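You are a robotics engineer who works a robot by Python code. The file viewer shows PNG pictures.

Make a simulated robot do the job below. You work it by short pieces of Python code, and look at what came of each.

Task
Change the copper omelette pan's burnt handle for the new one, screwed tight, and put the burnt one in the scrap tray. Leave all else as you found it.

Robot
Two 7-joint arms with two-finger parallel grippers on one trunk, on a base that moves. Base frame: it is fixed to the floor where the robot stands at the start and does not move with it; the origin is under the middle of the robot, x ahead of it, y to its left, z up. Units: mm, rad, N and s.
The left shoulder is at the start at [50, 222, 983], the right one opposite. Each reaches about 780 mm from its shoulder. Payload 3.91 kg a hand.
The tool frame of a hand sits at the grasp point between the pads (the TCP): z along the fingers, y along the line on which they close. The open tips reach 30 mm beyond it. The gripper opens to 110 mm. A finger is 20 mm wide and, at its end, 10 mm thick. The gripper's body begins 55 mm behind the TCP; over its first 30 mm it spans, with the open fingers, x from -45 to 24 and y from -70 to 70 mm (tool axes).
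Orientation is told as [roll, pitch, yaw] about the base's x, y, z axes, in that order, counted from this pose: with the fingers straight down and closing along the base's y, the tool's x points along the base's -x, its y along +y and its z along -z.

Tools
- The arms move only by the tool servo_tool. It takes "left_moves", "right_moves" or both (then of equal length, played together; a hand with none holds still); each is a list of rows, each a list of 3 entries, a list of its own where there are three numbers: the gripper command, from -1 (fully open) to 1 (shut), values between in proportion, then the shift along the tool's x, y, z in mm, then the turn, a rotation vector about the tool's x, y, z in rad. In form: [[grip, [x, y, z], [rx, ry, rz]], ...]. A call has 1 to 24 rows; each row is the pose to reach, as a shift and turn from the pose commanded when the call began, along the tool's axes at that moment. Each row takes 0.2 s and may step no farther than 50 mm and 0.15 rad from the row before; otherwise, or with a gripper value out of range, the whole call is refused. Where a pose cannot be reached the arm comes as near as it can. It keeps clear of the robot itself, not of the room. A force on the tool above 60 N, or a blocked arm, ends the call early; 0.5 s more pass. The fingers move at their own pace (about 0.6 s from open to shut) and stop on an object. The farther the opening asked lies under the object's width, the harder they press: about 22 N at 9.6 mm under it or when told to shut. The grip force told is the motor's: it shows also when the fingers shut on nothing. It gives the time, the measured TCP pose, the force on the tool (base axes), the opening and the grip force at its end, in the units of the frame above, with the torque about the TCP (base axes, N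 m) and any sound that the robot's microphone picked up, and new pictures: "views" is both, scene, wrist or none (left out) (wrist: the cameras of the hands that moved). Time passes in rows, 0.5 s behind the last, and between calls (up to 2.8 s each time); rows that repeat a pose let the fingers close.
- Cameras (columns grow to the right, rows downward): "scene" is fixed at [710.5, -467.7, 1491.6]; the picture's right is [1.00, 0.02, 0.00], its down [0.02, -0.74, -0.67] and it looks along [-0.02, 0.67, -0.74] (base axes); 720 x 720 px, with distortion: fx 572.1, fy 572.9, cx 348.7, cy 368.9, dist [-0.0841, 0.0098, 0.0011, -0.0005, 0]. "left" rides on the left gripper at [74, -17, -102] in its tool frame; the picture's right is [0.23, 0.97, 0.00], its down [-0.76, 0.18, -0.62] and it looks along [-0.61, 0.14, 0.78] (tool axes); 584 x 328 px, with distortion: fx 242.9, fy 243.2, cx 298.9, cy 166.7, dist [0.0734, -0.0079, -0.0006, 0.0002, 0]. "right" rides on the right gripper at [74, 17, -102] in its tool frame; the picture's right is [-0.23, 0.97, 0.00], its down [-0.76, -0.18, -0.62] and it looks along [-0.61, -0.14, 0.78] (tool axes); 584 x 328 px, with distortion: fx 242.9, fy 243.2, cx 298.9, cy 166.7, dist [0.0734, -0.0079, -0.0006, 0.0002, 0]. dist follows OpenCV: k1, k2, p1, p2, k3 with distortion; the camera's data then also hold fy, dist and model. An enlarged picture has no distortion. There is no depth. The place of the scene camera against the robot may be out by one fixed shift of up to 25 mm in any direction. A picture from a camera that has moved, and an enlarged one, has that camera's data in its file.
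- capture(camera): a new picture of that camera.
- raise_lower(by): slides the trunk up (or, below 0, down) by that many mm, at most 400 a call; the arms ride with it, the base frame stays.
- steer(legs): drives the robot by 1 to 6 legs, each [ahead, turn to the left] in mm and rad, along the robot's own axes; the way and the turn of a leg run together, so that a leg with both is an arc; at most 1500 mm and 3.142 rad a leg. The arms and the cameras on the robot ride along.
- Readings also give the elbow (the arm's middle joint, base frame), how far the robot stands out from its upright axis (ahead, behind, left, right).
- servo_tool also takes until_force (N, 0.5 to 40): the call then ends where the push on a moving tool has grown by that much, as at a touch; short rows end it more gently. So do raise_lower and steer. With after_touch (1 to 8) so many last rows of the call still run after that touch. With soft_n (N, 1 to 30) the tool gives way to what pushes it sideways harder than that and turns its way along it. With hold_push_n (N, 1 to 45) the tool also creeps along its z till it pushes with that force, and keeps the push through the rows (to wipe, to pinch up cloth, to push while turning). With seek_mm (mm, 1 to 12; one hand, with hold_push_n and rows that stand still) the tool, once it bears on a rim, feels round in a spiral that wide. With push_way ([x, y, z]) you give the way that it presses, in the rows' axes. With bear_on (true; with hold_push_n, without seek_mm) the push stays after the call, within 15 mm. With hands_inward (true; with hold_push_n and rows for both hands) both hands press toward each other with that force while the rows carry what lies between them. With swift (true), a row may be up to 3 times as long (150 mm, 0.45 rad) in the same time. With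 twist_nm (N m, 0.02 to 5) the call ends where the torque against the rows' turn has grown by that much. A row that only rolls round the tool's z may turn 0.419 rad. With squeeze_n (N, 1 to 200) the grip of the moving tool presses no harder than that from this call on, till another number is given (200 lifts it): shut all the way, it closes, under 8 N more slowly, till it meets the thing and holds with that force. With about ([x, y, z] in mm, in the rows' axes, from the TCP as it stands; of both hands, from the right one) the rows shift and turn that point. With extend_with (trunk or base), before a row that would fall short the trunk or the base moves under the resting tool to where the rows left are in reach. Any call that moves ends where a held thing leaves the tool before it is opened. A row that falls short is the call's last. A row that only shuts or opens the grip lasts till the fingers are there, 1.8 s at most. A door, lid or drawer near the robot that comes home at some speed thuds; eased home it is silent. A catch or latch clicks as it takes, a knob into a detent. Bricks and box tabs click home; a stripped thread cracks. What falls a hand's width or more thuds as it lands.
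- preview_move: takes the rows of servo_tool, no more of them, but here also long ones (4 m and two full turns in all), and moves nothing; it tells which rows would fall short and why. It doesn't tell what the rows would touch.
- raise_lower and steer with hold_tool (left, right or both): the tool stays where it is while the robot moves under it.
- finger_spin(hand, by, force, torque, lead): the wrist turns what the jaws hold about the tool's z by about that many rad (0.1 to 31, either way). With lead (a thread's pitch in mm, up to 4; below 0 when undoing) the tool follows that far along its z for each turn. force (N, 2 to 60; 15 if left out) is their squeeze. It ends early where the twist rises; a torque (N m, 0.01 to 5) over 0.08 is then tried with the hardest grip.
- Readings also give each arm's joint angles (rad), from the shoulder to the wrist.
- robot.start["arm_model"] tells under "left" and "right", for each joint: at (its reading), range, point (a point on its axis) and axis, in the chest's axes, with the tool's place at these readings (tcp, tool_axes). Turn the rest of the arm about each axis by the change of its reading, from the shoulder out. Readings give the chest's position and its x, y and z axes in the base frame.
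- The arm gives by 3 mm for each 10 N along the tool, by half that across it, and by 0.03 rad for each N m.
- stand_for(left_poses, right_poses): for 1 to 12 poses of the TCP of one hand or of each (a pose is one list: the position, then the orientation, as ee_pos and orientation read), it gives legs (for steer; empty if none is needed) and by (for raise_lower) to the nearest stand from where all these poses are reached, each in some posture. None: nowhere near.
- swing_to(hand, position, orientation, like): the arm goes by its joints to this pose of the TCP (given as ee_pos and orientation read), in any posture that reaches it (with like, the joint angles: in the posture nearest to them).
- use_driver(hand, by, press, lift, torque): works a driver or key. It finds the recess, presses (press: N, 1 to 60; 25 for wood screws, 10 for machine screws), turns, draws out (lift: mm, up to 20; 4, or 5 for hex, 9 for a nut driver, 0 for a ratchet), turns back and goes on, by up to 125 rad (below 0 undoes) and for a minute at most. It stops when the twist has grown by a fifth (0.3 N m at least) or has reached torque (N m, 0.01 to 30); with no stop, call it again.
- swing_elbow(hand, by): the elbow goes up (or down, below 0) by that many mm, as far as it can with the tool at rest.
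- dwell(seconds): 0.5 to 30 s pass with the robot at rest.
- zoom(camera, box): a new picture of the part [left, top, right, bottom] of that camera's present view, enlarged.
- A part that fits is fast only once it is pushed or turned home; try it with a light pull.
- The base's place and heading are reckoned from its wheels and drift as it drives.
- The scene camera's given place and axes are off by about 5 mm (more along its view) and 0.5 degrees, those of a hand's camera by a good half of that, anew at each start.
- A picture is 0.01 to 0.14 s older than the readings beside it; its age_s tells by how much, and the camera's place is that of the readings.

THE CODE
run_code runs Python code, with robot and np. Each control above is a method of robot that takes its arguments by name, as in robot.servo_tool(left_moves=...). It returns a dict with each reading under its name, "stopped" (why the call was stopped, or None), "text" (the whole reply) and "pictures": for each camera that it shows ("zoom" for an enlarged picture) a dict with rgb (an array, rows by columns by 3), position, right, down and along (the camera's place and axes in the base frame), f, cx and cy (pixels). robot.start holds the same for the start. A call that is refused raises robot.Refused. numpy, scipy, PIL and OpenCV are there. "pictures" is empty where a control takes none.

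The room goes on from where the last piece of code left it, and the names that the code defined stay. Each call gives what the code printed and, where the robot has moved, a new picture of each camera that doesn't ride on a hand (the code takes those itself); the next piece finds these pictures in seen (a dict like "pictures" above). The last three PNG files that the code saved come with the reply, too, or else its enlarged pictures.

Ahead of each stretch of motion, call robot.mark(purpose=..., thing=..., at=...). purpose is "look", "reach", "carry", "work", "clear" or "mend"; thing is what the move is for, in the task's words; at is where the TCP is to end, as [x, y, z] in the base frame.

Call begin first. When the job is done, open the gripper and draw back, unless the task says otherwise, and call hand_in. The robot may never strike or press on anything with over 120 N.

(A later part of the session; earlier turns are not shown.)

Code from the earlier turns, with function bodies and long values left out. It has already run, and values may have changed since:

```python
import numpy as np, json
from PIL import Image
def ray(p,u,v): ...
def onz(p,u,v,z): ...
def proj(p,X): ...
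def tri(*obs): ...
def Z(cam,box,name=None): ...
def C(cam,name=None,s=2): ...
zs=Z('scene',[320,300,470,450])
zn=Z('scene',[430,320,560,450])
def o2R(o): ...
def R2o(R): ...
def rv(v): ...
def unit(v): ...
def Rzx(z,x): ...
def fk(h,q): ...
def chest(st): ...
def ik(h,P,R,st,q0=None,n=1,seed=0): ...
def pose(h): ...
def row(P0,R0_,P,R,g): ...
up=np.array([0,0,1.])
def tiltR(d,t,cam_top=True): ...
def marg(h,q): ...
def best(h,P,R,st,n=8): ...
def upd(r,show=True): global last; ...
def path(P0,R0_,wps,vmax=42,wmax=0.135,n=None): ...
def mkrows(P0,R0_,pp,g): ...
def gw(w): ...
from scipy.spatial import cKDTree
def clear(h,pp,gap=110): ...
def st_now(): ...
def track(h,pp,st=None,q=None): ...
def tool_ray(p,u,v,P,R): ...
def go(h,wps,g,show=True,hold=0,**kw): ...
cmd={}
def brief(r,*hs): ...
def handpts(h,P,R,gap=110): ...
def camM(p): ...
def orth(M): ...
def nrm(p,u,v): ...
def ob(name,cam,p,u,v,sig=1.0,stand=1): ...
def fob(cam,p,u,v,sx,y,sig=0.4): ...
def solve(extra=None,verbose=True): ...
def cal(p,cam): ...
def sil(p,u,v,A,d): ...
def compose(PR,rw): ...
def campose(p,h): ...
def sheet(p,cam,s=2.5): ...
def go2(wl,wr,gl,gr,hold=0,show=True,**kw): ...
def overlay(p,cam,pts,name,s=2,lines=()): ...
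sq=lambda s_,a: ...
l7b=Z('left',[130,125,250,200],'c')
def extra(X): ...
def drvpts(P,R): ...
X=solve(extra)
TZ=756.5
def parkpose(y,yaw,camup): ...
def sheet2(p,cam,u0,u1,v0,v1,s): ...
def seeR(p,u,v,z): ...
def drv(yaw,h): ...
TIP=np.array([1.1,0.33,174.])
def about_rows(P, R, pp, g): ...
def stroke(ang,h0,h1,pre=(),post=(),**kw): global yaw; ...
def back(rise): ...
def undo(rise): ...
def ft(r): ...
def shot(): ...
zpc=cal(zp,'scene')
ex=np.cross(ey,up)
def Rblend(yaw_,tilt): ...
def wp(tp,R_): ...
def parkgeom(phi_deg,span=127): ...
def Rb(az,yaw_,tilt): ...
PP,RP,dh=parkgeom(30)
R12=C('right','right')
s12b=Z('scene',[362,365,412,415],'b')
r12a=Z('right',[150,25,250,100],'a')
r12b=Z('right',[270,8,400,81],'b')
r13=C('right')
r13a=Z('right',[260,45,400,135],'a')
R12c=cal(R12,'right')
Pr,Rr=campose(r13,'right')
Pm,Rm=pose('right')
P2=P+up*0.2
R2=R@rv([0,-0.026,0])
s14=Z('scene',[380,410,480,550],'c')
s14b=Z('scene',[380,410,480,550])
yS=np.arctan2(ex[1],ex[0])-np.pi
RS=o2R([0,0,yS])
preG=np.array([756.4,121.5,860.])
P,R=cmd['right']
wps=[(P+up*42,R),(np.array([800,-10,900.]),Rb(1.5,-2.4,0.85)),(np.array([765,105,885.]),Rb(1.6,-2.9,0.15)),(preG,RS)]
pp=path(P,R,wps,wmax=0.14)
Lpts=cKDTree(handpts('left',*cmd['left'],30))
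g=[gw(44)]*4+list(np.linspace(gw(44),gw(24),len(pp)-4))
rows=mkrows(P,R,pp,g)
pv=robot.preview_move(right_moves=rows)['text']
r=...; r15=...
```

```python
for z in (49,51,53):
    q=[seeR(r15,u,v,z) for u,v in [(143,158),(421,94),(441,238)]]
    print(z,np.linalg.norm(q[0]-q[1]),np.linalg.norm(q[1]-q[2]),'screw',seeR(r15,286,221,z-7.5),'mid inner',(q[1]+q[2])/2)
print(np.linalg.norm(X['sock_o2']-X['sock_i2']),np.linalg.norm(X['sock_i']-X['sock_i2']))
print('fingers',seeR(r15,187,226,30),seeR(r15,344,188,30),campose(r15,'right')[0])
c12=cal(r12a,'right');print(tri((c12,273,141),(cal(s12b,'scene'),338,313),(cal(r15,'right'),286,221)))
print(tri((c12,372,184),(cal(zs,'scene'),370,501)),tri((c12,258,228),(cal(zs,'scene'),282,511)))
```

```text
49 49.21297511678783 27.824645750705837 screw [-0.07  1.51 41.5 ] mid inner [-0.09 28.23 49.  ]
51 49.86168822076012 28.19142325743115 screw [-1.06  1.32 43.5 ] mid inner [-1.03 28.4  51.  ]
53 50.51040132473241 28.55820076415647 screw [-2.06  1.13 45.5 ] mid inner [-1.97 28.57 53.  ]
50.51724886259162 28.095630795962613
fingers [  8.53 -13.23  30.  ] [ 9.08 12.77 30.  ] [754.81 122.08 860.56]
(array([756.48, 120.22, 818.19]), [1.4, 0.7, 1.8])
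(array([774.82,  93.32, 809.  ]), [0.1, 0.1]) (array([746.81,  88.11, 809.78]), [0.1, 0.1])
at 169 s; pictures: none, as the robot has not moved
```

```python
P,R=cmd['right'];PG=P+R@np.array([-1,1.2,18.])
pp=[(P+(PG-P)*a,R) for a in (.5,.9,1,1,1)]
r=upd(robot.servo_tool(right_moves=mkrows(P,R,pp,[gw(22)]*4+[1]),squeeze_n=12),False);cmd['right']=pp[-1];brief(r,'right')
r16=Z('right',[255,85,355,155],'a');SCREWGRIP=(PG.copy(),R.copy())
if 6<r['right_finger_gap']<13:
    robot.mark(purpose='carry',thing='handle screw',at=(PG+up*45).tolist())
    pp=[(PG+up*h,R) for h in (4,9,14)]
    r=upd(robot.servo_tool(right_moves=mkrows(PG,R,pp,1),until_force=3.5),False);brief(r,'right','left')
    if r['stopped'] is None: cmd['right']=pp[-1]
    r17=Z('right',[255,85,355,155],'b');l17=Z('left',[265,0,365,56],'c')
```

```text
t 170.8 stopped None
right [755.3, 121.1, 842.0] [0.006, 0.002, -3.017] F [1.4, -0.1, 0.4] T [-0.02, -0.01, 0.01] gap 10.3 gf 7.4 q [1.41, 0.218, -1.625, 1.902, -1.747, 1.546, 1.707] el [810.7, -159.1, 1047.3]
{'left_mean force': [0.21, -0.25, 0.19], 'right_mean force': [0.42, -0.05, -0.11], "right joints allow a turn about the tool's z of": [1.396, -4.712]}
t 171.8 stopped None
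right [755.2, 120.3, 855.9] [0.006, 0.002, -3.017] F [-0.9, 0.0, 0.2] T [0.01, -0.03, 0.0] gap 10.0 gf 12.2 q [1.433, 0.22, -1.6, 1.916, -1.717, 1.569, 1.712] el [813.3, -163.1, 1053.1]
left [741.9, 223.3, 806.9] [-0.003, 0.874, 1.708] F [0.2, -0.8, -0.4] T [0.06, -0.01, 0.0] gap 29.2 gf 21.6 q [0.843, 1.162, -1.351, 2.107, -1.311, 0.695, -1.026] el [523.8, 559.7, 1004.2]
{"right joints allow a turn about the tool's z of": [1.396, -4.712]}
at 172 s; pictures: scene, a.png, b.png, c.png
```

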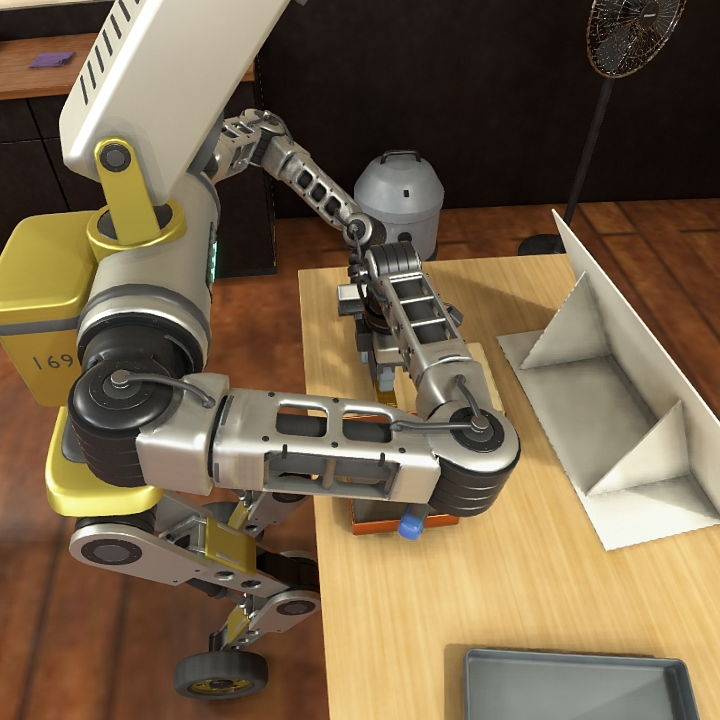

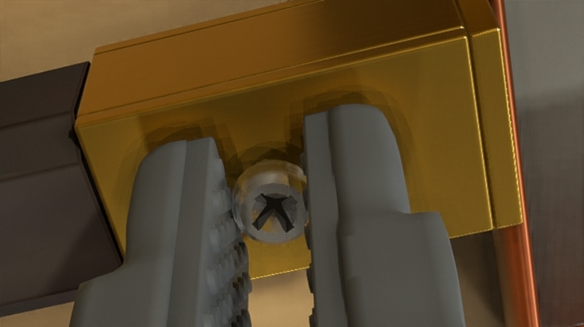

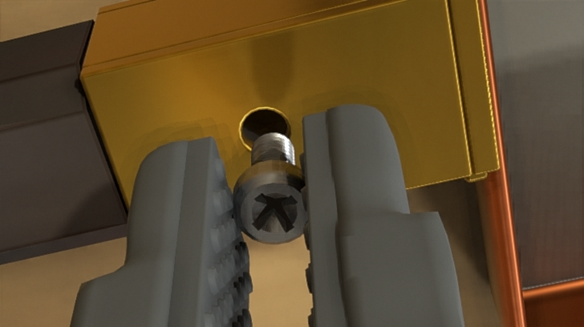

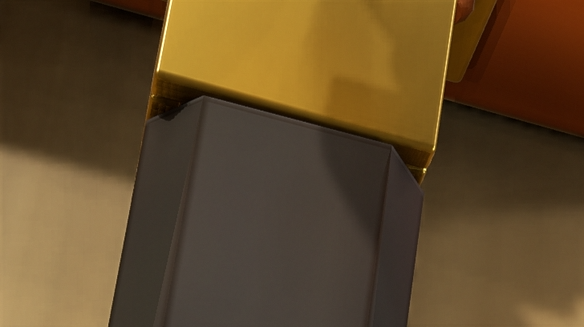

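```python
HOME_L=(cmd['left'][0].copy(),cmd['left'][1].copy())
P,R=cmd['left'];pull=unit([-.131,.991,0])
robot.mark(purpose='work',thing='burnt handle',at=(P+pull*62).tolist())
pp=[(P+pull*d,R) for d in (3,7,12)]
r=upd(robot.servo_tool(left_moves=mkrows(P,R,pp,1),until_force=4),False);brief(r,'left','right')
if r['stopped'] is None: cmd['left']=pp[-1]
r18=Z('right',[255,85,355,155],'b');l18=Z('left',[265,0,365,56],'c');R18=C('right','a')
```

```text
t 172.9 stopped None
left [741.2, 236.0, 808.5] [0.0, 0.872, 1.708] F [0.0, -0.2, 0.9] T [0.05, 0.02, 0.04] gap 29.2 gf 21.5 q [0.831, 1.197, -1.335, 2.1, -1.264, 0.71, -1.082] el [511.2, 564.6, 1010.5]
right [755.3, 120.4, 855.8] [0.006, 0.002, -3.016] F [0.6, -0.1, -0.4] T [0.0, 0.0, 0.0] gap 10.0 gf 11.9 q [1.433, 0.22, -1.6, 1.915, -1.717, 1.569, 1.712] el [812.4, -160.4, 1051.7]
{"left joints allow a turn about the tool's z of": [1.92, -4.189]}
at 173 s; pictures: scene, b.png, c.png, a.png
```

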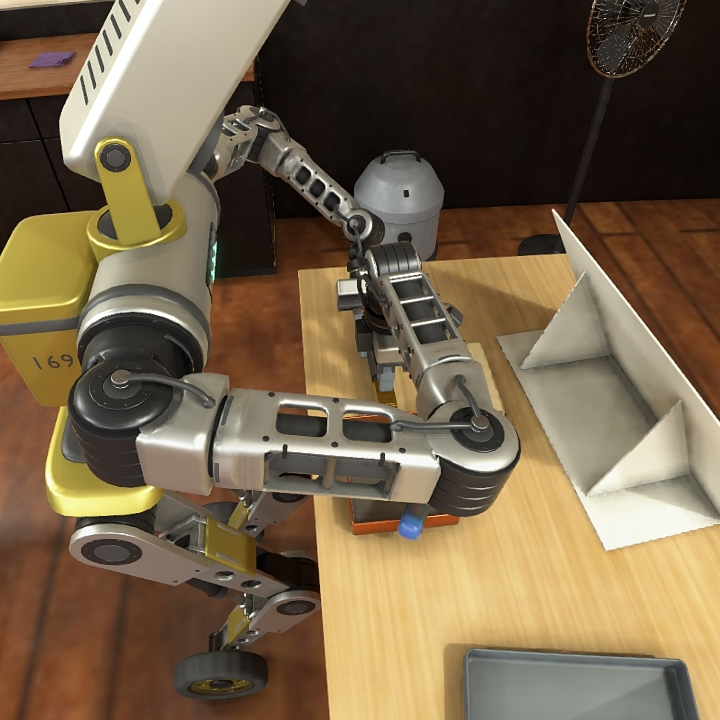

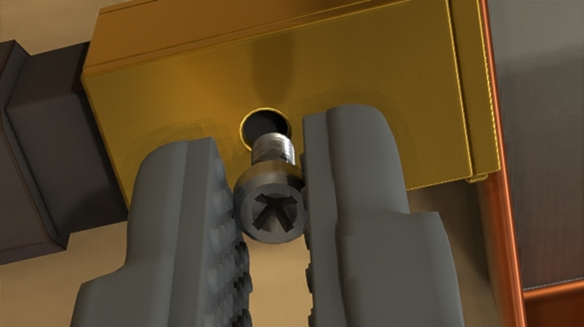

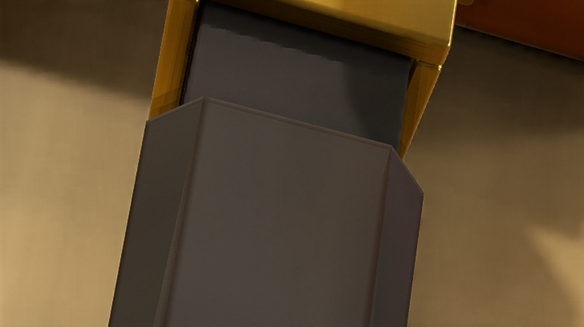

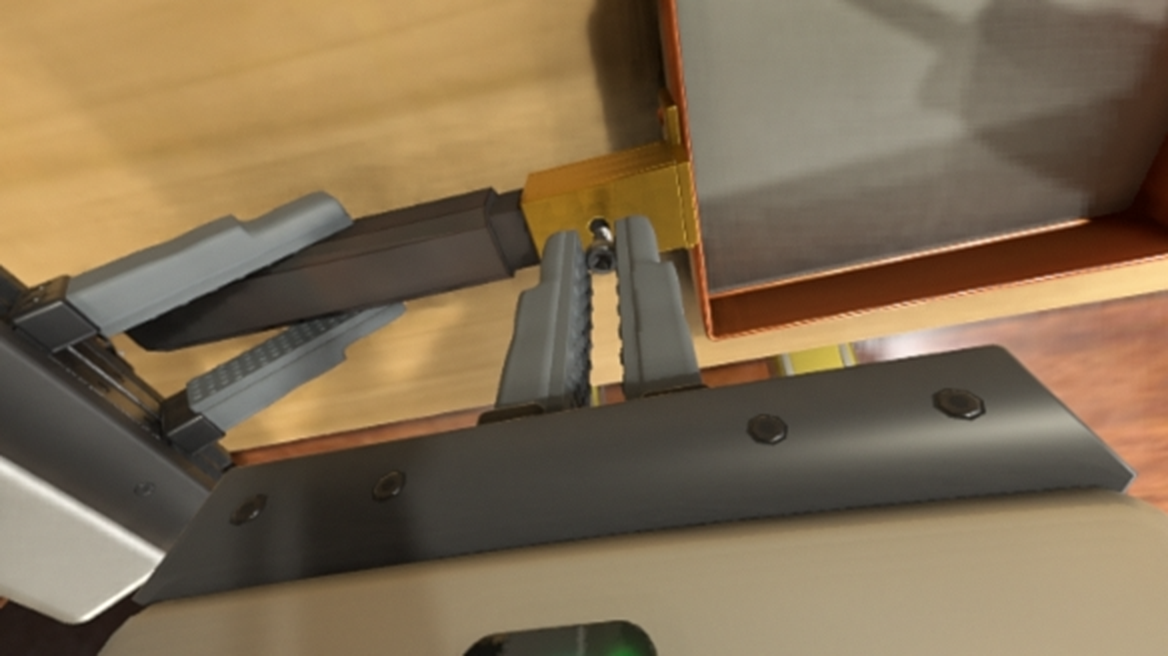

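```python
P0,R=HOME_L;P=cmd['left'][0]
pp=[(P0+pull*d,R) for d in (18,28,38,48,56,60)]
r=upd(robot.servo_tool(left_moves=mkrows(P,R,pp,1),until_force=4),False);brief(r,'left')
if r['stopped'] is None: cmd['left']=pp[-1]
r19=Z('right',[150,60,350,172],'b');l19=Z('left',[265,0,365,56],'c');R19=C('right','a');L19=C('left')
```

```text
t 175.3 stopped None
left [732.4, 283.5, 806.8] [-0.001, 0.874, 1.71] F [0.8, 0.1, -0.4] T [-0.01, 0.02, 0.02] gap 29.2 gf 22.2 q [0.775, 1.312, -1.281, 2.051, -1.077, 0.77, -1.316] el [483.3, 572.7, 1029.9]
{"left joints allow a turn about the tool's z of": [1.745, -4.363]}
at 175 s; pictures: scene, b.png, c.png, a.png
```

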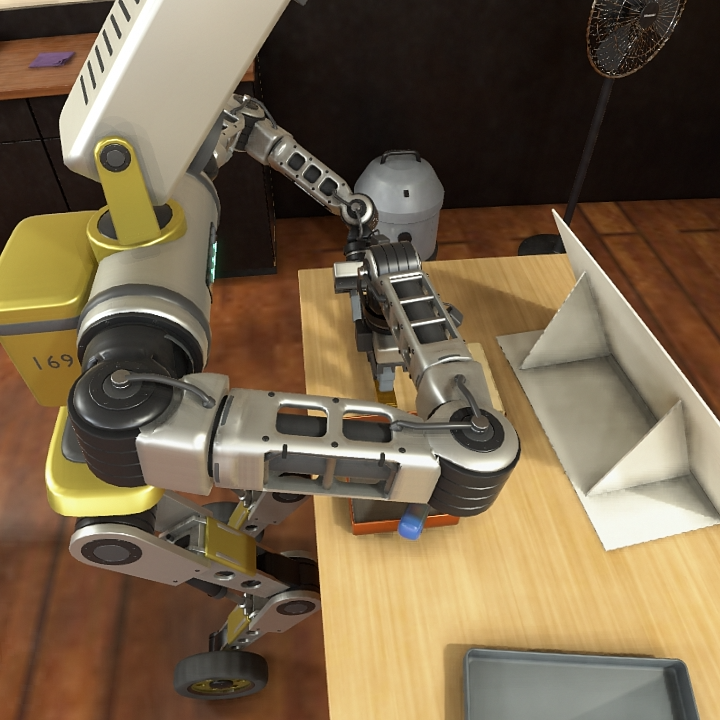

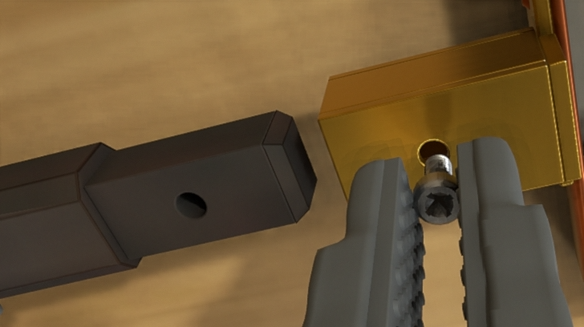

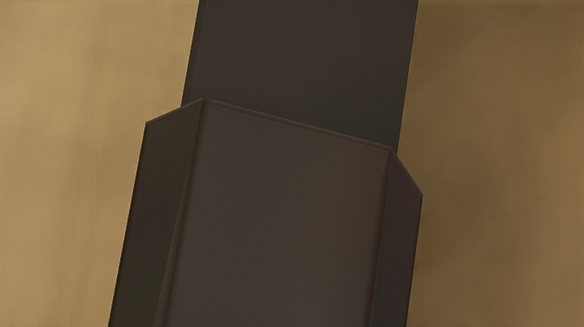

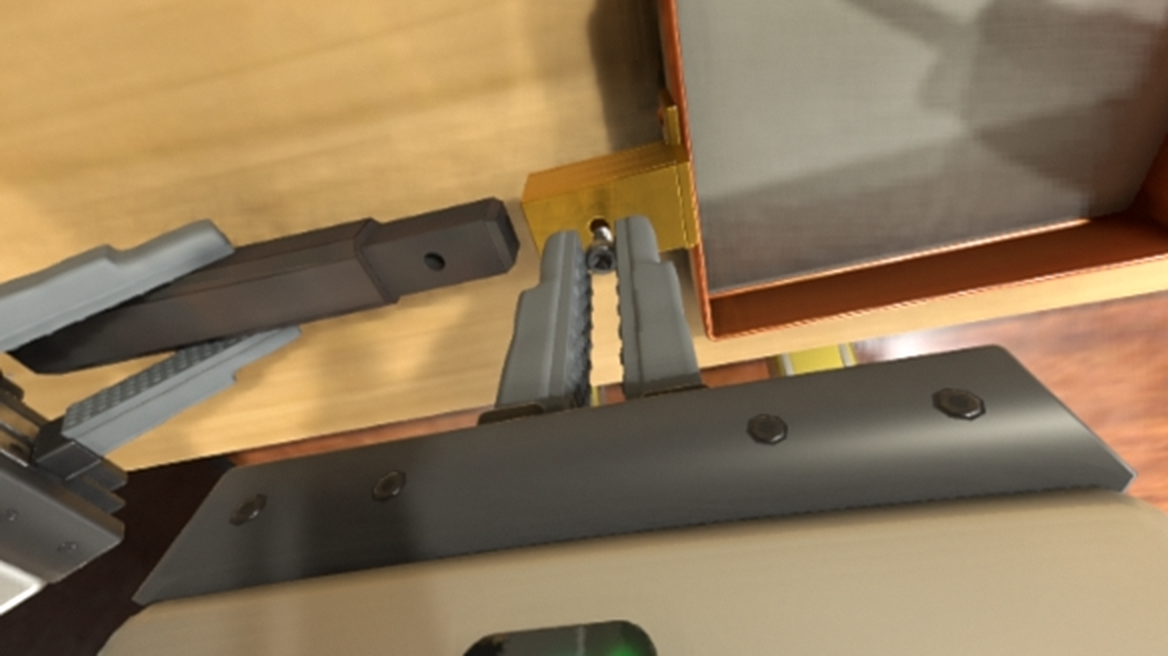

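```python
np.set_printoptions(precision=1)
c=cal(r12b,'right')
dN=unit(np.r_[((X['tg1']+X['tg2'])/2-np.array([910.5,239.6,0]))[:2],0]);nN=np.cross(up,dN);print(dN*100,nN*100)
cN=(X['sh1']+X['sh2'])/2
def onside(p,u,v,off):
    o,w=ray(p,u,v);q=o+w*((cN+nN*off-o)@nN)/(w@nN);return np.array([(q-cN)@dN,q[2]])
for nm,u,v,off in [('sh top',316,134,-9.5),('side top',303,160,-14.5),('side bot',305,219,-14.5),('butt side top',49,72,-14.5),('butt side bot',58,121,-14.5),('butt top',58,52,-9.5),('tang top',431,189,-11.2),('tang bot',430,266,-11.2),('tang top2',315,150,-11.2),('tang bot2',318,222,-11.2),('hole',402,154,0),('far sh top',372,111,9.5),('far butt top',105,34,9.5)]: print(nm,onside(c,u,v,off))
print('hole tri',tri((c,402,154),(cal(zn,'scene'),386,572),(cal(l7b,'left'),258,111)))
print('rest foot',onz(c,259,281,TZ),onz(c,94,201,TZ), tri((c,259,281),(cal(zn,'scene'),250,559)))
```

```text
[ 11.7 -99.3   0. ] [99.3 11.7 -0. ]
sh top [  2.2 796.9]
side top [  2.7 792.1]
side bot [  1.9 776.4]
butt side top [-144.   792.4]
butt side bot [-145.   776.1]
butt top [-144.2  797.3]
tang top [ 48.  793.5]
tang bot [ 48.  774.9]
tang top2 [  3.7 793.7]
tang bot2 [  3.2 774.8]
hole [ 24.7 793.2]
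far sh top [  1.6 796.6]
far butt top [-143.4  797.8]
hole tri (array([930.4,  70.3, 793.3]), [0.5, 0.7, 0.4])
rest foot [904.7 105.3 756.5] [893.  205.4 756.5] (array([902.8, 101.3, 758.5]), [0.1, 0.1])
at 175 s; pictures: none, as the robot has not moved
```

```python
P,R=cmd['left'];PB=np.array([815,268,786.3])
robot.mark(purpose='carry',thing='burnt handle',at=PB.tolist())
pp=path(P,R,[(np.array([775,282,812.]),R),(PB+[-3,1,12],R),(PB,R)],vmax=20)
pp+=[pp[-1]]*2
r=upd(robot.servo_tool(left_moves=mkrows(P,R,pp,[1]*(len(pp)-1)+[gw(52)])),False);cmd['left']=pp[-1];brief(r,'left')
L20=C('left','left')
```

```text
t 177.1 stopped None
left [813.5, 270.1, 787.2] [-0.002, 0.878, 1.709] F [1.8, 0.7, 2.0] T [-0.01, 0.04, 0.02] gap 51.5 gf 0.0 q [0.848, 1.037, -1.257, 1.744, -1.112, 0.878, -1.295] el [549.5, 543.0, 984.2]
{'left_mean force': [0.55, 0.14, 1.24], 'right_mean force': [0.32, -0.27, -0.09], "left joints allow a turn about the tool's z of": [1.745, -5.061]}
at 177 s; pictures: scene, left.png
```

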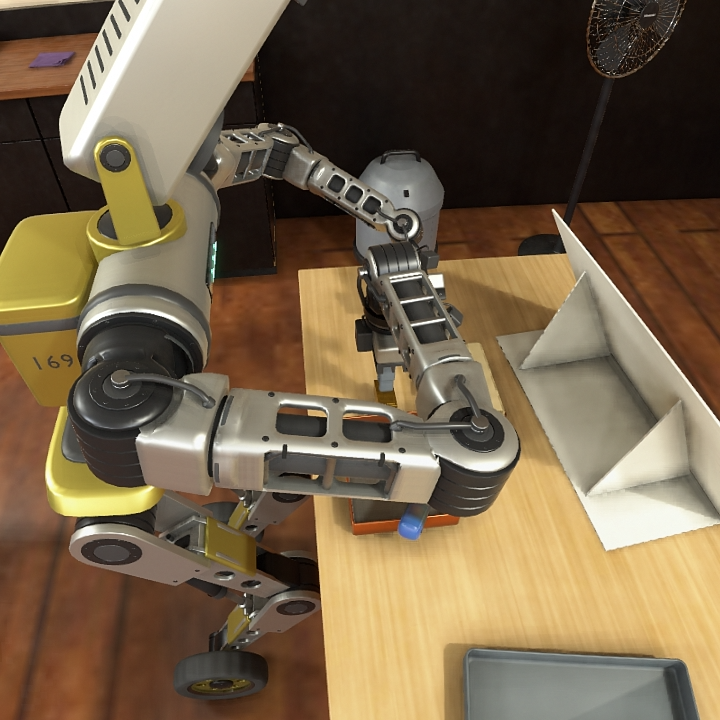

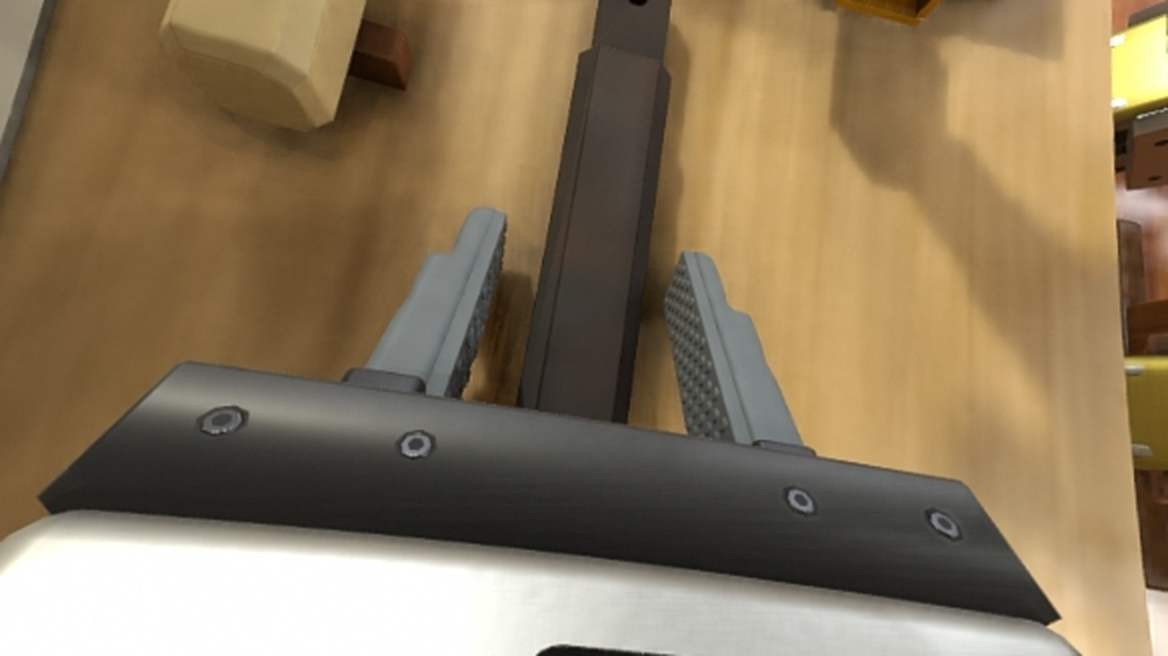

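```python
RN=tiltR(dN,np.radians(50))
shN=cN+dN*2;PN=np.r_[(shN-dN*80.4)[:2],796.3];preN=PN+up*34
P,R=cmd['left']
robot.mark(purpose='reach',thing='new handle',at=PN.tolist())
pp=path(P,R,[(P+[2,-3,32],R),(np.array([868,222,842.]),R),(preN,RN)],vmax=28)
Rp=cKDTree(handpts('right',*cmd['right'],10));print([int(Rp.query(handpts('left',*a,52))[0].min()) for a in pp+[(PN,RN)]])
r=upd(robot.servo_tool(left_moves=mkrows(P,R,pp,gw(52))),False);cmd['left']=pp[-1];brief(r,'left')
L21=C('left','left');l21=Z('left',[250,0,380,73],'a')
```

```text
[99, 91, 82, 79, 79, 80, 87, 86, 88]
t 179.1 stopped None
left [916.5, 171.0, 831.5] [-0.005, 0.877, 1.681] F [0.0, 0.4, 0.5] T [0.03, -0.01, 0.0] gap 52.1 gf 0.1 q [1.087, 0.623, -1.295, 1.438, -1.203, 0.967, -1.093] el [656.5, 470.9, 978.8]
{"left joints allow a turn about the tool's z of": [1.92, -4.887]}
at 179 s; pictures: scene, left.png, a.png
```

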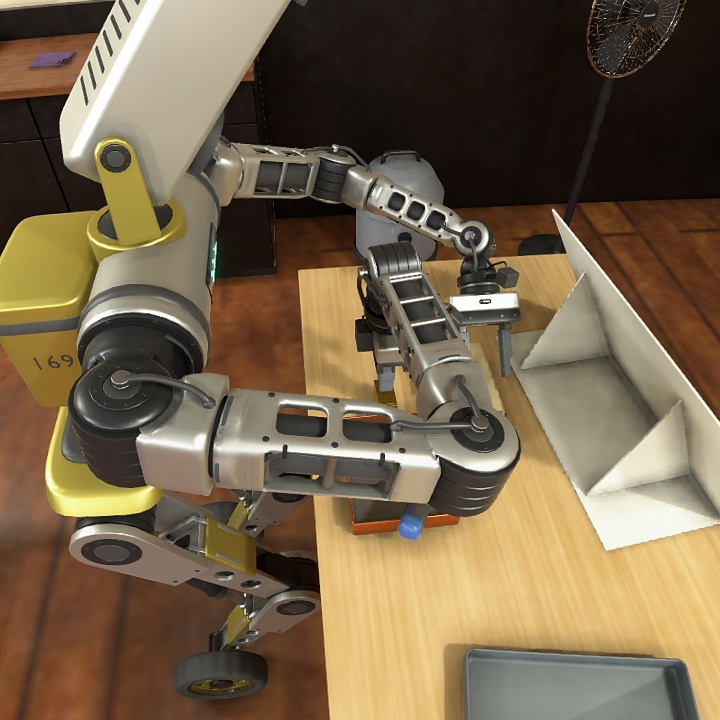

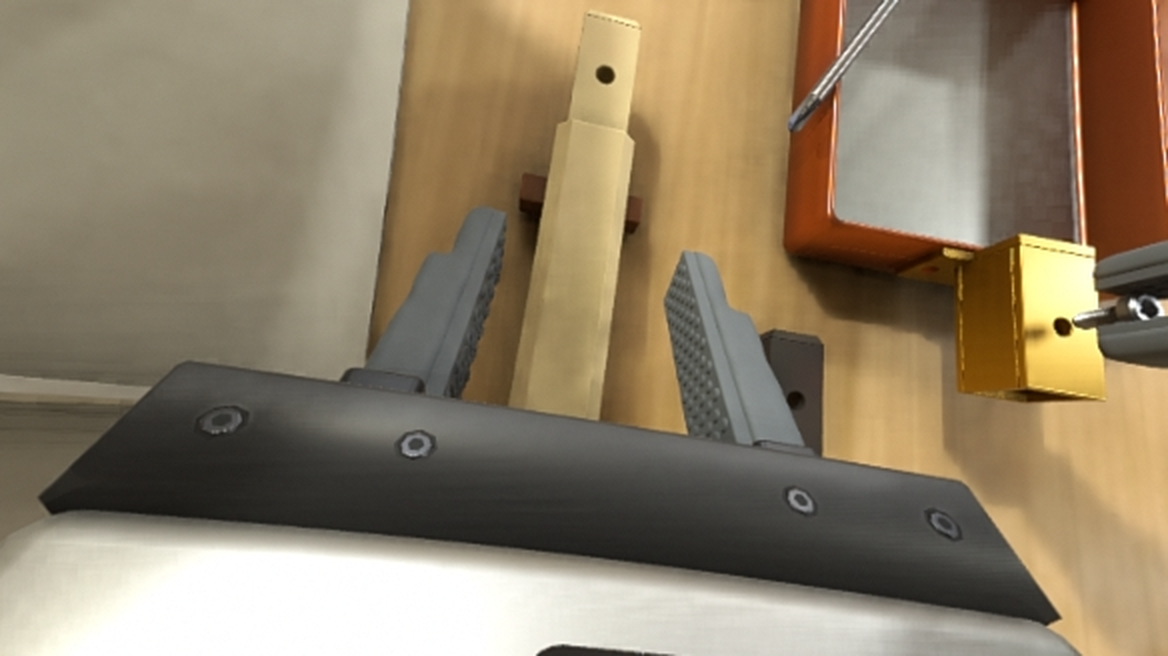

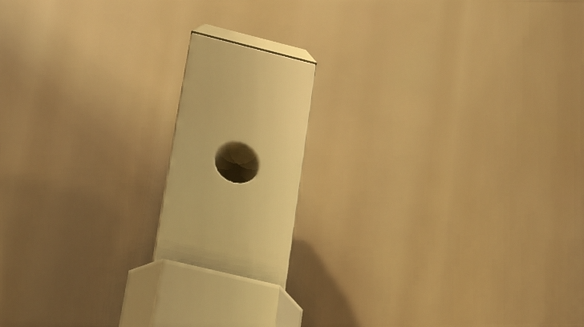

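```python
l21b=Z('left',[465,105,584,210],'b')
np.set_printoptions(precision=2)
LV=tiltR([1,0,0],np.radians(50))  # tool -> level frame (ahead, left, up)
def lev(p,u,v,z):
    P_,R_=campose(p,'left');o,w=tool_ray(cal(p,'left'),u,v,P_,R_);o=LV@o;w=LV@w;return o+w*(z-o[2])/w[2]
for z in (0,1.5,3):
    a,b=lev(l19,204,98,z),lev(l19,391,147,z);e,f=lev(l19,146,122,z-4.9),lev(l19,423,194,z-4.9)
    print('burnt',z,(a+b)/2,np.linalg.norm(a-b),(e+f)/2,np.linalg.norm(e-f))
for z in (-31.5,-33,-34.5):
    a,b=lev(l21,164,260,z),lev(l21,282,286,z);e,f=lev(l21,129,271,z-4.9),lev(l21,302,311,z-4.9)
    g,h=lev(l21,191,32,z-3.5),lev(l21,317,63,z-3.5)
    k,m=lev(L21,508/2,405/2,z-4.9),lev(L21,599/2,418/2,z-4.9)
    print('new',z,(a+b)/2,np.linalg.norm(a-b),(e+f)/2,np.linalg.norm(e-f),'tang',(g+h)/2,np.linalg.norm(g-h),'rear',(k+m)/2,np.linalg.norm(k-m),'hole',lev(l21,237,162,z-3.5))
L19c=L19
Image.fromarray(L19['rgb']).resize((1168,656),Image.LANCZOS).save('c.png')
print(campose(l21,'left')[0],cmd['left'][0])
```

```text
burnt 0 [81.33 -0.41 -0.  ] 19.04523047291517 [81.35 -0.36 -4.9 ] 29.122471490697368
burnt 1.5 [79.95 -0.23  1.5 ] 18.808382481077224 [80.02 -0.18 -3.4 ] 28.774440717688275
burnt 3 [78.57 -0.04  3.  ] 18.571534489239287 [78.69 -0.   -1.9 ] 28.426409944679175
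new -31.5 [ 75.64   2.8  -31.5 ] 18.60502462028376 [ 75.61   3.06 -36.4 ] 28.05367554718579 tang [120.24   3.45 -35.  ] 21.405768723861193 rear [-23.49   2.1  -36.4 ] 29.256737155034873 hole [ 98.26   3.26 -35.  ]
new -33 [ 76.68   2.69 -33.  ] 18.78848586732013 [ 76.61   2.95 -37.9 ] 28.321675625043163 tang [121.69   3.34 -36.5 ] 21.61210026447788 rear [-23.42   1.98 -37.9 ] 29.536230222608644 hole [ 99.49   3.15 -36.5 ]
new -34.5 [ 77.72   2.57 -34.5 ] 18.9719471143565 [ 77.62   2.84 -39.4 ] 28.58967570290055 tang [123.14   3.24 -38.  ] 21.81843180509457 rear [-23.36   1.86 -39.4 ] 29.815723290182415 hole [100.73   3.04 -38.  ]
[916.7  170.78 830.28] [917.74 171.37 830.3 ]
at 179 s; pictures: b.png, c.png
```

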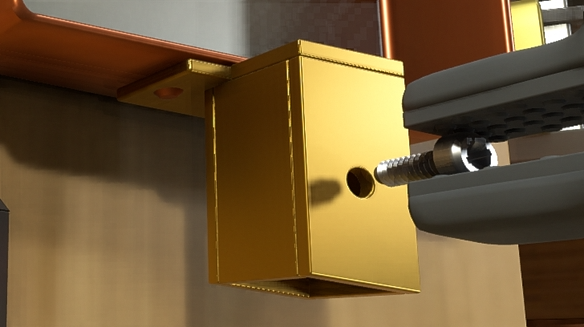

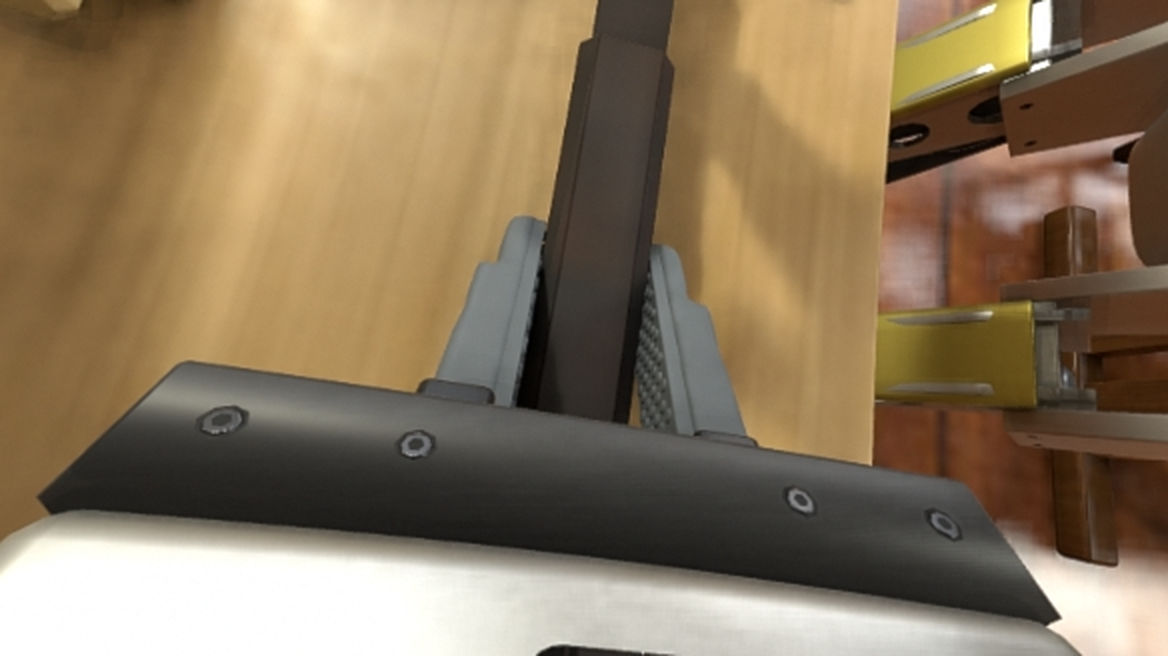

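```python
P,R=cmd['left'];W_=R@LV.T   # level frame in base axes
PN=P+W_@np.array([-2.7,2.5,-35.2]);RN2=rv([0,0,0.008])@R
pp=path(P,R,[(PN,RN2)],vmax=14);pp+=[pp[-1]]*2
r=upd(robot.servo_tool(left_moves=mkrows(P,R,pp,[gw(46)]*(len(pp)-1)+[1])),False);cmd['left']=pp[-1];brief(r,'left')
l22=Z('left',[265,0,365,56],'a');L22=C('left','left')
```

```text
t 180.8 stopped None
left [919.0, 174.2, 794.8] [-0.006, 0.876, 1.688] F [-0.4, 0.2, -0.4] T [-0.04, 0.02, 0.02] gap 29.0 gf 22.0 q [1.026, 0.592, -1.297, 1.36, -1.203, 0.941, -1.176] el [654.8, 460.9, 963.8]
{'left_mean force': [0.35, 0.07, -0.05], 'right_mean force': [-0.28, 0.0, -0.18], "left joints allow a turn about the tool's z of": [1.745, -5.061]}
at 181 s; pictures: scene, a.png, left.png
```

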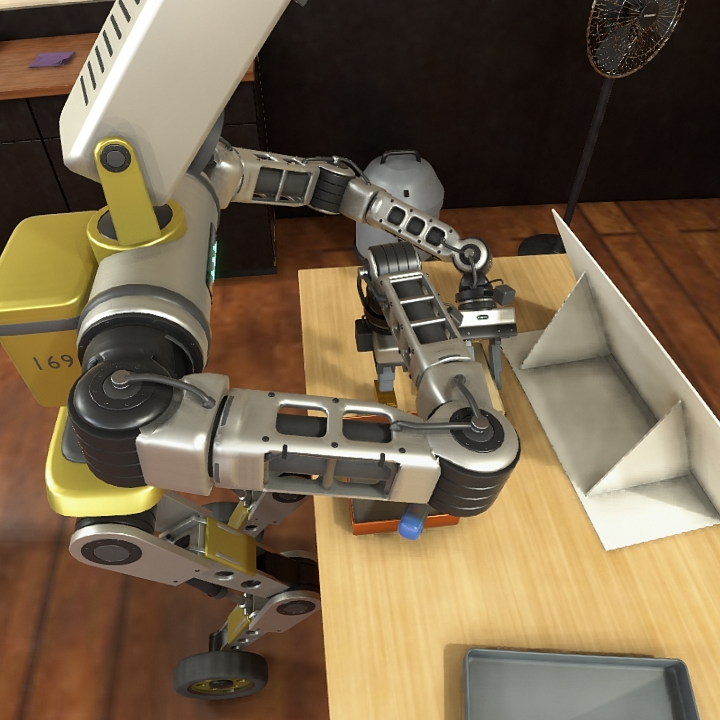

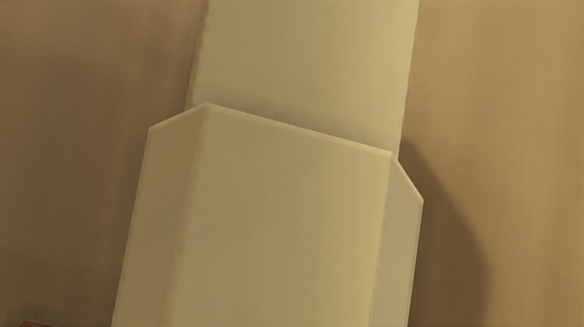

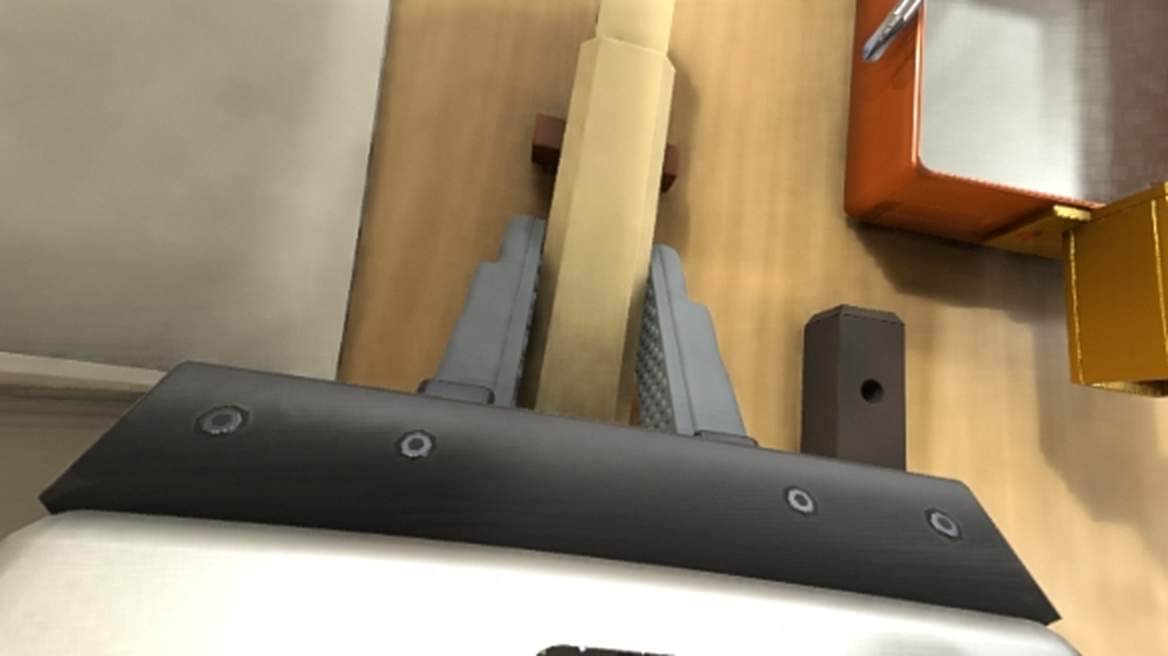

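```python
P,R=cmd['left'];P0,RH=HOME_L;PM=P0+pull*60
robot.mark(purpose='carry',thing='new handle',at=P0.tolist())
pp=path(P,R,[(P+[-3,12,26],R),(np.array([865,270,833.]),R),(np.array([775,292,826.]),RH),(PM,RH)],vmax=30)
print(len(pp),[int(Rp.query(handpts('left',*a,30))[0].min()) for a in pp]);print(np.array([a[0] for a in pp]).round())
r=upd(robot.servo_tool(left_moves=mkrows(P,R,pp,1)),False);cmd['left']=pp[-1];brief(r,'left')
r23=Z('right',[150,60,350,172],'b');l23=Z('left',[265,0,365,56],'c')
Image.fromarray(np.uint8(.5*r23['rgb']+.5*r19['rgb'])).resize((1168,654),Image.LANCZOS).save('a.png')
```

```text
10 [92, 100, 106, 117, 121, 117, 116, 118, 119, 118]
[[919. 180. 813.]
 [913. 198. 825.]
 [900. 226. 830.]
 [881. 255. 832.]
 [861. 272. 833.]
 [835. 282. 832.]
 [804. 289. 830.]
 [775. 292. 826.]
 [748. 288. 816.]
 [734. 283. 807.]]
t 183.2 stopped None
left [733.5, 282.0, 807.6] [-0.002, 0.873, 1.706] F [-0.2, -0.2, -0.6] T [0.04, 0.02, 0.02] gap 29.1 gf 21.8 q [0.761, 1.309, -1.262, 2.047, -1.082, 0.777, -1.312] el [487.4, 572.1, 1027.1]
{"left joints allow a turn about the tool's z of": [1.745, -4.363]}
at 183 s; pictures: scene, b.png, c.png, a.png
```

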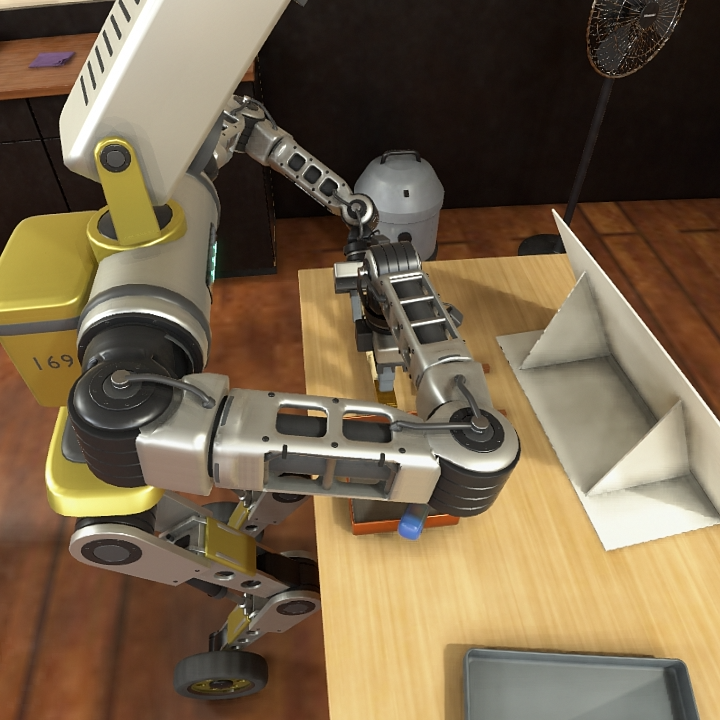

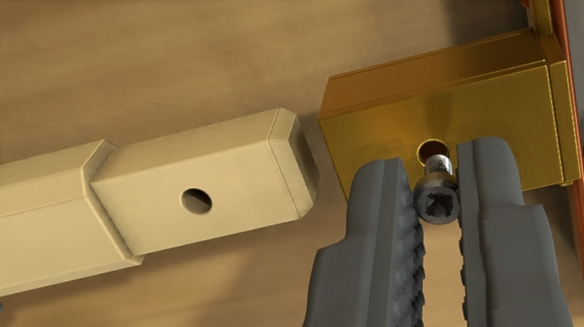

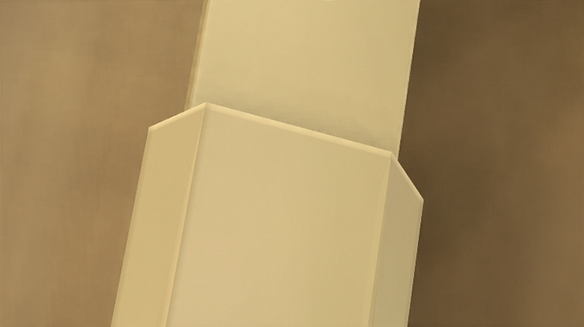

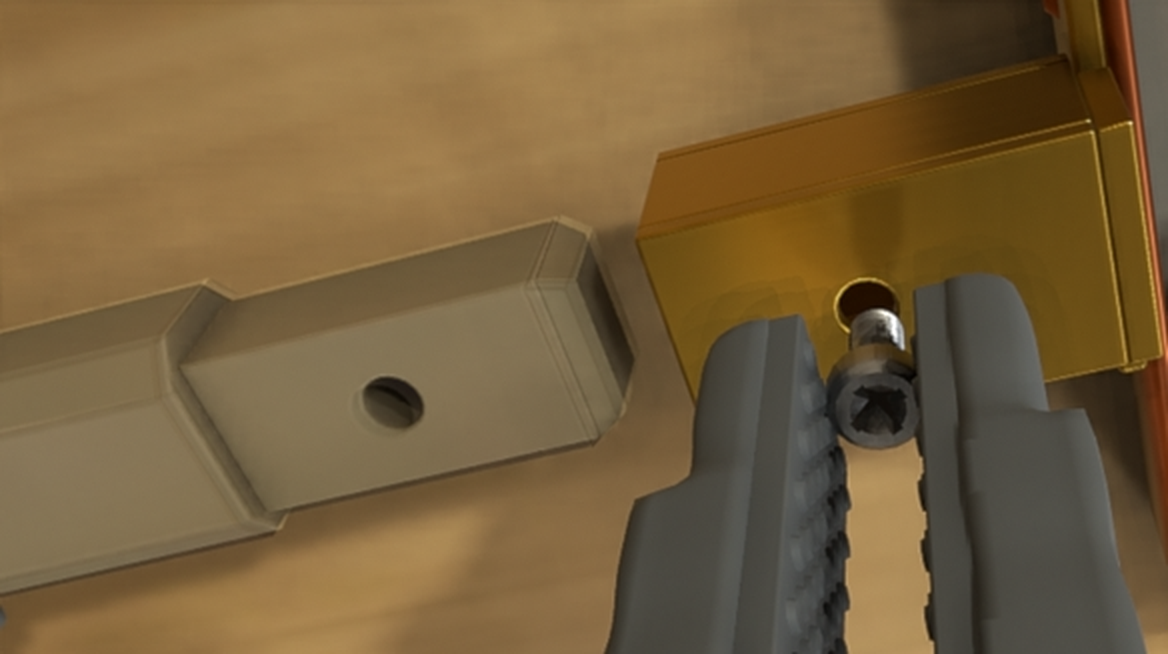

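```python
P,R=cmd['left'];off=np.array([-0.2,0,1.0])
robot.mark(purpose='work',thing='new handle',at=P0.tolist())
pp=[(P0+pull*d+off,R) for d in (56,52,48,44,39,33)]
r=upd(robot.servo_tool(left_moves=mkrows(P,R,pp,1),until_force=3),False);brief(r,'left')
if r['stopped'] is None:
    cmd['left']=pp[-1];rr=Z('right',[150,60,350,172],'a');P,R=cmd['left']
    if np.linalg.norm(r['left_wrist_force'])<3:
        pp=[(P0+pull*d+off*0.6,R) for d in (27,21,15,10,6,3,1,-0.5,-2)]
        r=upd(robot.servo_tool(left_moves=mkrows(P,R,pp,1),until_force=3),False);brief(r,'left')
        if r['stopped'] is None: cmd['left']=pp[-1]
r24=Z('right',[255,85,355,155],'b');l24=Z('left',[265,0,365,56],'c')
```

```text
t 184.9 stopped None
left [736.0, 255.9, 807.6] [-0.002, 0.876, 1.71] F [0.3, 0.7, 1.0] T [-0.05, 0.01, 0.08] gap 29.0 gf 22.2 q [0.778, 1.248, -1.279, 2.082, -1.183, 0.74, -1.185] el [497.9, 566.0, 1017.3]
{"left joints allow a turn about the tool's z of": [1.745, -4.712]}
t 187.5 stopped stopped in row 9 (left hand): the force on the tool changed by as much as was asked; the commanded pose now lies on the row's line, as far along as the tool got
left [741.4, 224.3, 807.0] [-0.003, 0.873, 1.711] F [-0.5, 0.4, 0.2] T [-0.05, 0.0, 0.0] gap 29.0 gf 22.3 q [0.806, 1.162, -1.307, 2.108, -1.321, 0.71, -1.019] el [518.5, 561.5, 1004.6]
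{"left joints allow a turn about the tool's z of": [1.92, -4.712], 'stopped in row 9 (left hand)': "the force on the tool changed by as much as was asked; the commanded pose now lies on the row's line, as far along as the tool got"}
at 188 s; pictures: scene, a.png, b.png, c.png
```

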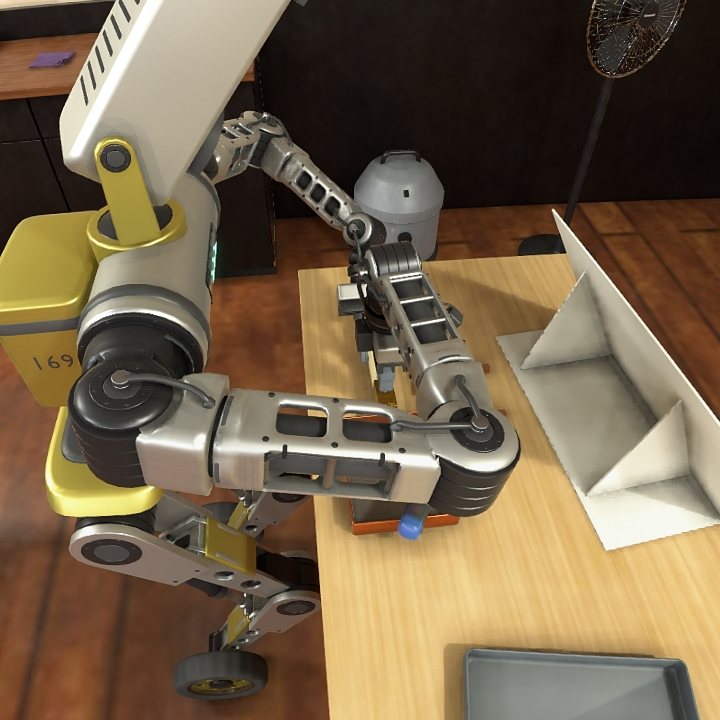

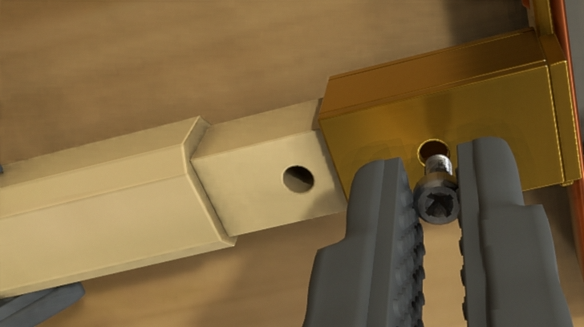

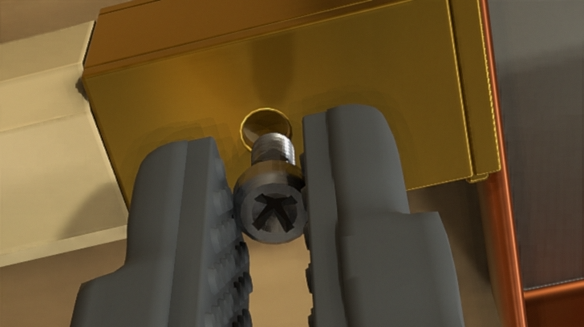

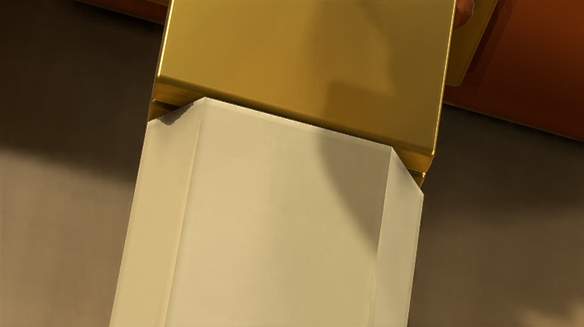

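```python
cmd['left']=(P0+pull*0.2+off*0.5,RH)
P,R=cmd['right'];PG,_=SCREWGRIP
robot.mark(purpose='carry',thing='handle screw',at=PG.tolist())
pp=[(PG+up*h,R) for h in (11,8,5,2.5,0.5,-0.7)]
r=upd(robot.servo_tool(right_moves=mkrows(P,R,pp,1),until_force=2.5),False);brief(r,'right','left')
if r['stopped'] is None: cmd['right']=pp[-1]
r25=Z('right',[255,85,355,155],'a')
Image.fromarray(np.vstack([r16['rgb'],r25['rgb']])).save('b.png')
```

```text
t 189.4 stopped stopped in row 6 (right hand): the force on the tool changed by as much as was asked; the commanded pose now lies on the row's line, as far along as the tool got
right [755.7, 119.7, 842.5] [0.006, 0.002, -3.017] F [0.0, -0.1, 0.0] T [-0.01, 0.01, 0.0] gap 10.0 gf 12.3 q [1.41, 0.218, -1.623, 1.908, -1.749, 1.548, 1.71] el [810.5, -160.4, 1045.5]
left [741.3, 224.2, 806.9] [-0.003, 0.873, 1.709] F [-0.5, -1.3, 0.0] T [-0.01, 0.01, -0.01] gap 29.0 gf 22.2 q [0.806, 1.161, -1.307, 2.108, -1.321, 0.71, -1.019] el [518.5, 561.5, 1004.6]
{"right joints allow a turn about the tool's z of": [1.396, -4.712], 'stopped in row 6 (right hand)': "the force on the tool changed by as much as was asked; the commanded pose now lies on the row's line, as far along as the tool got"}
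at 189 s; pictures: scene, a.png, b.png
```

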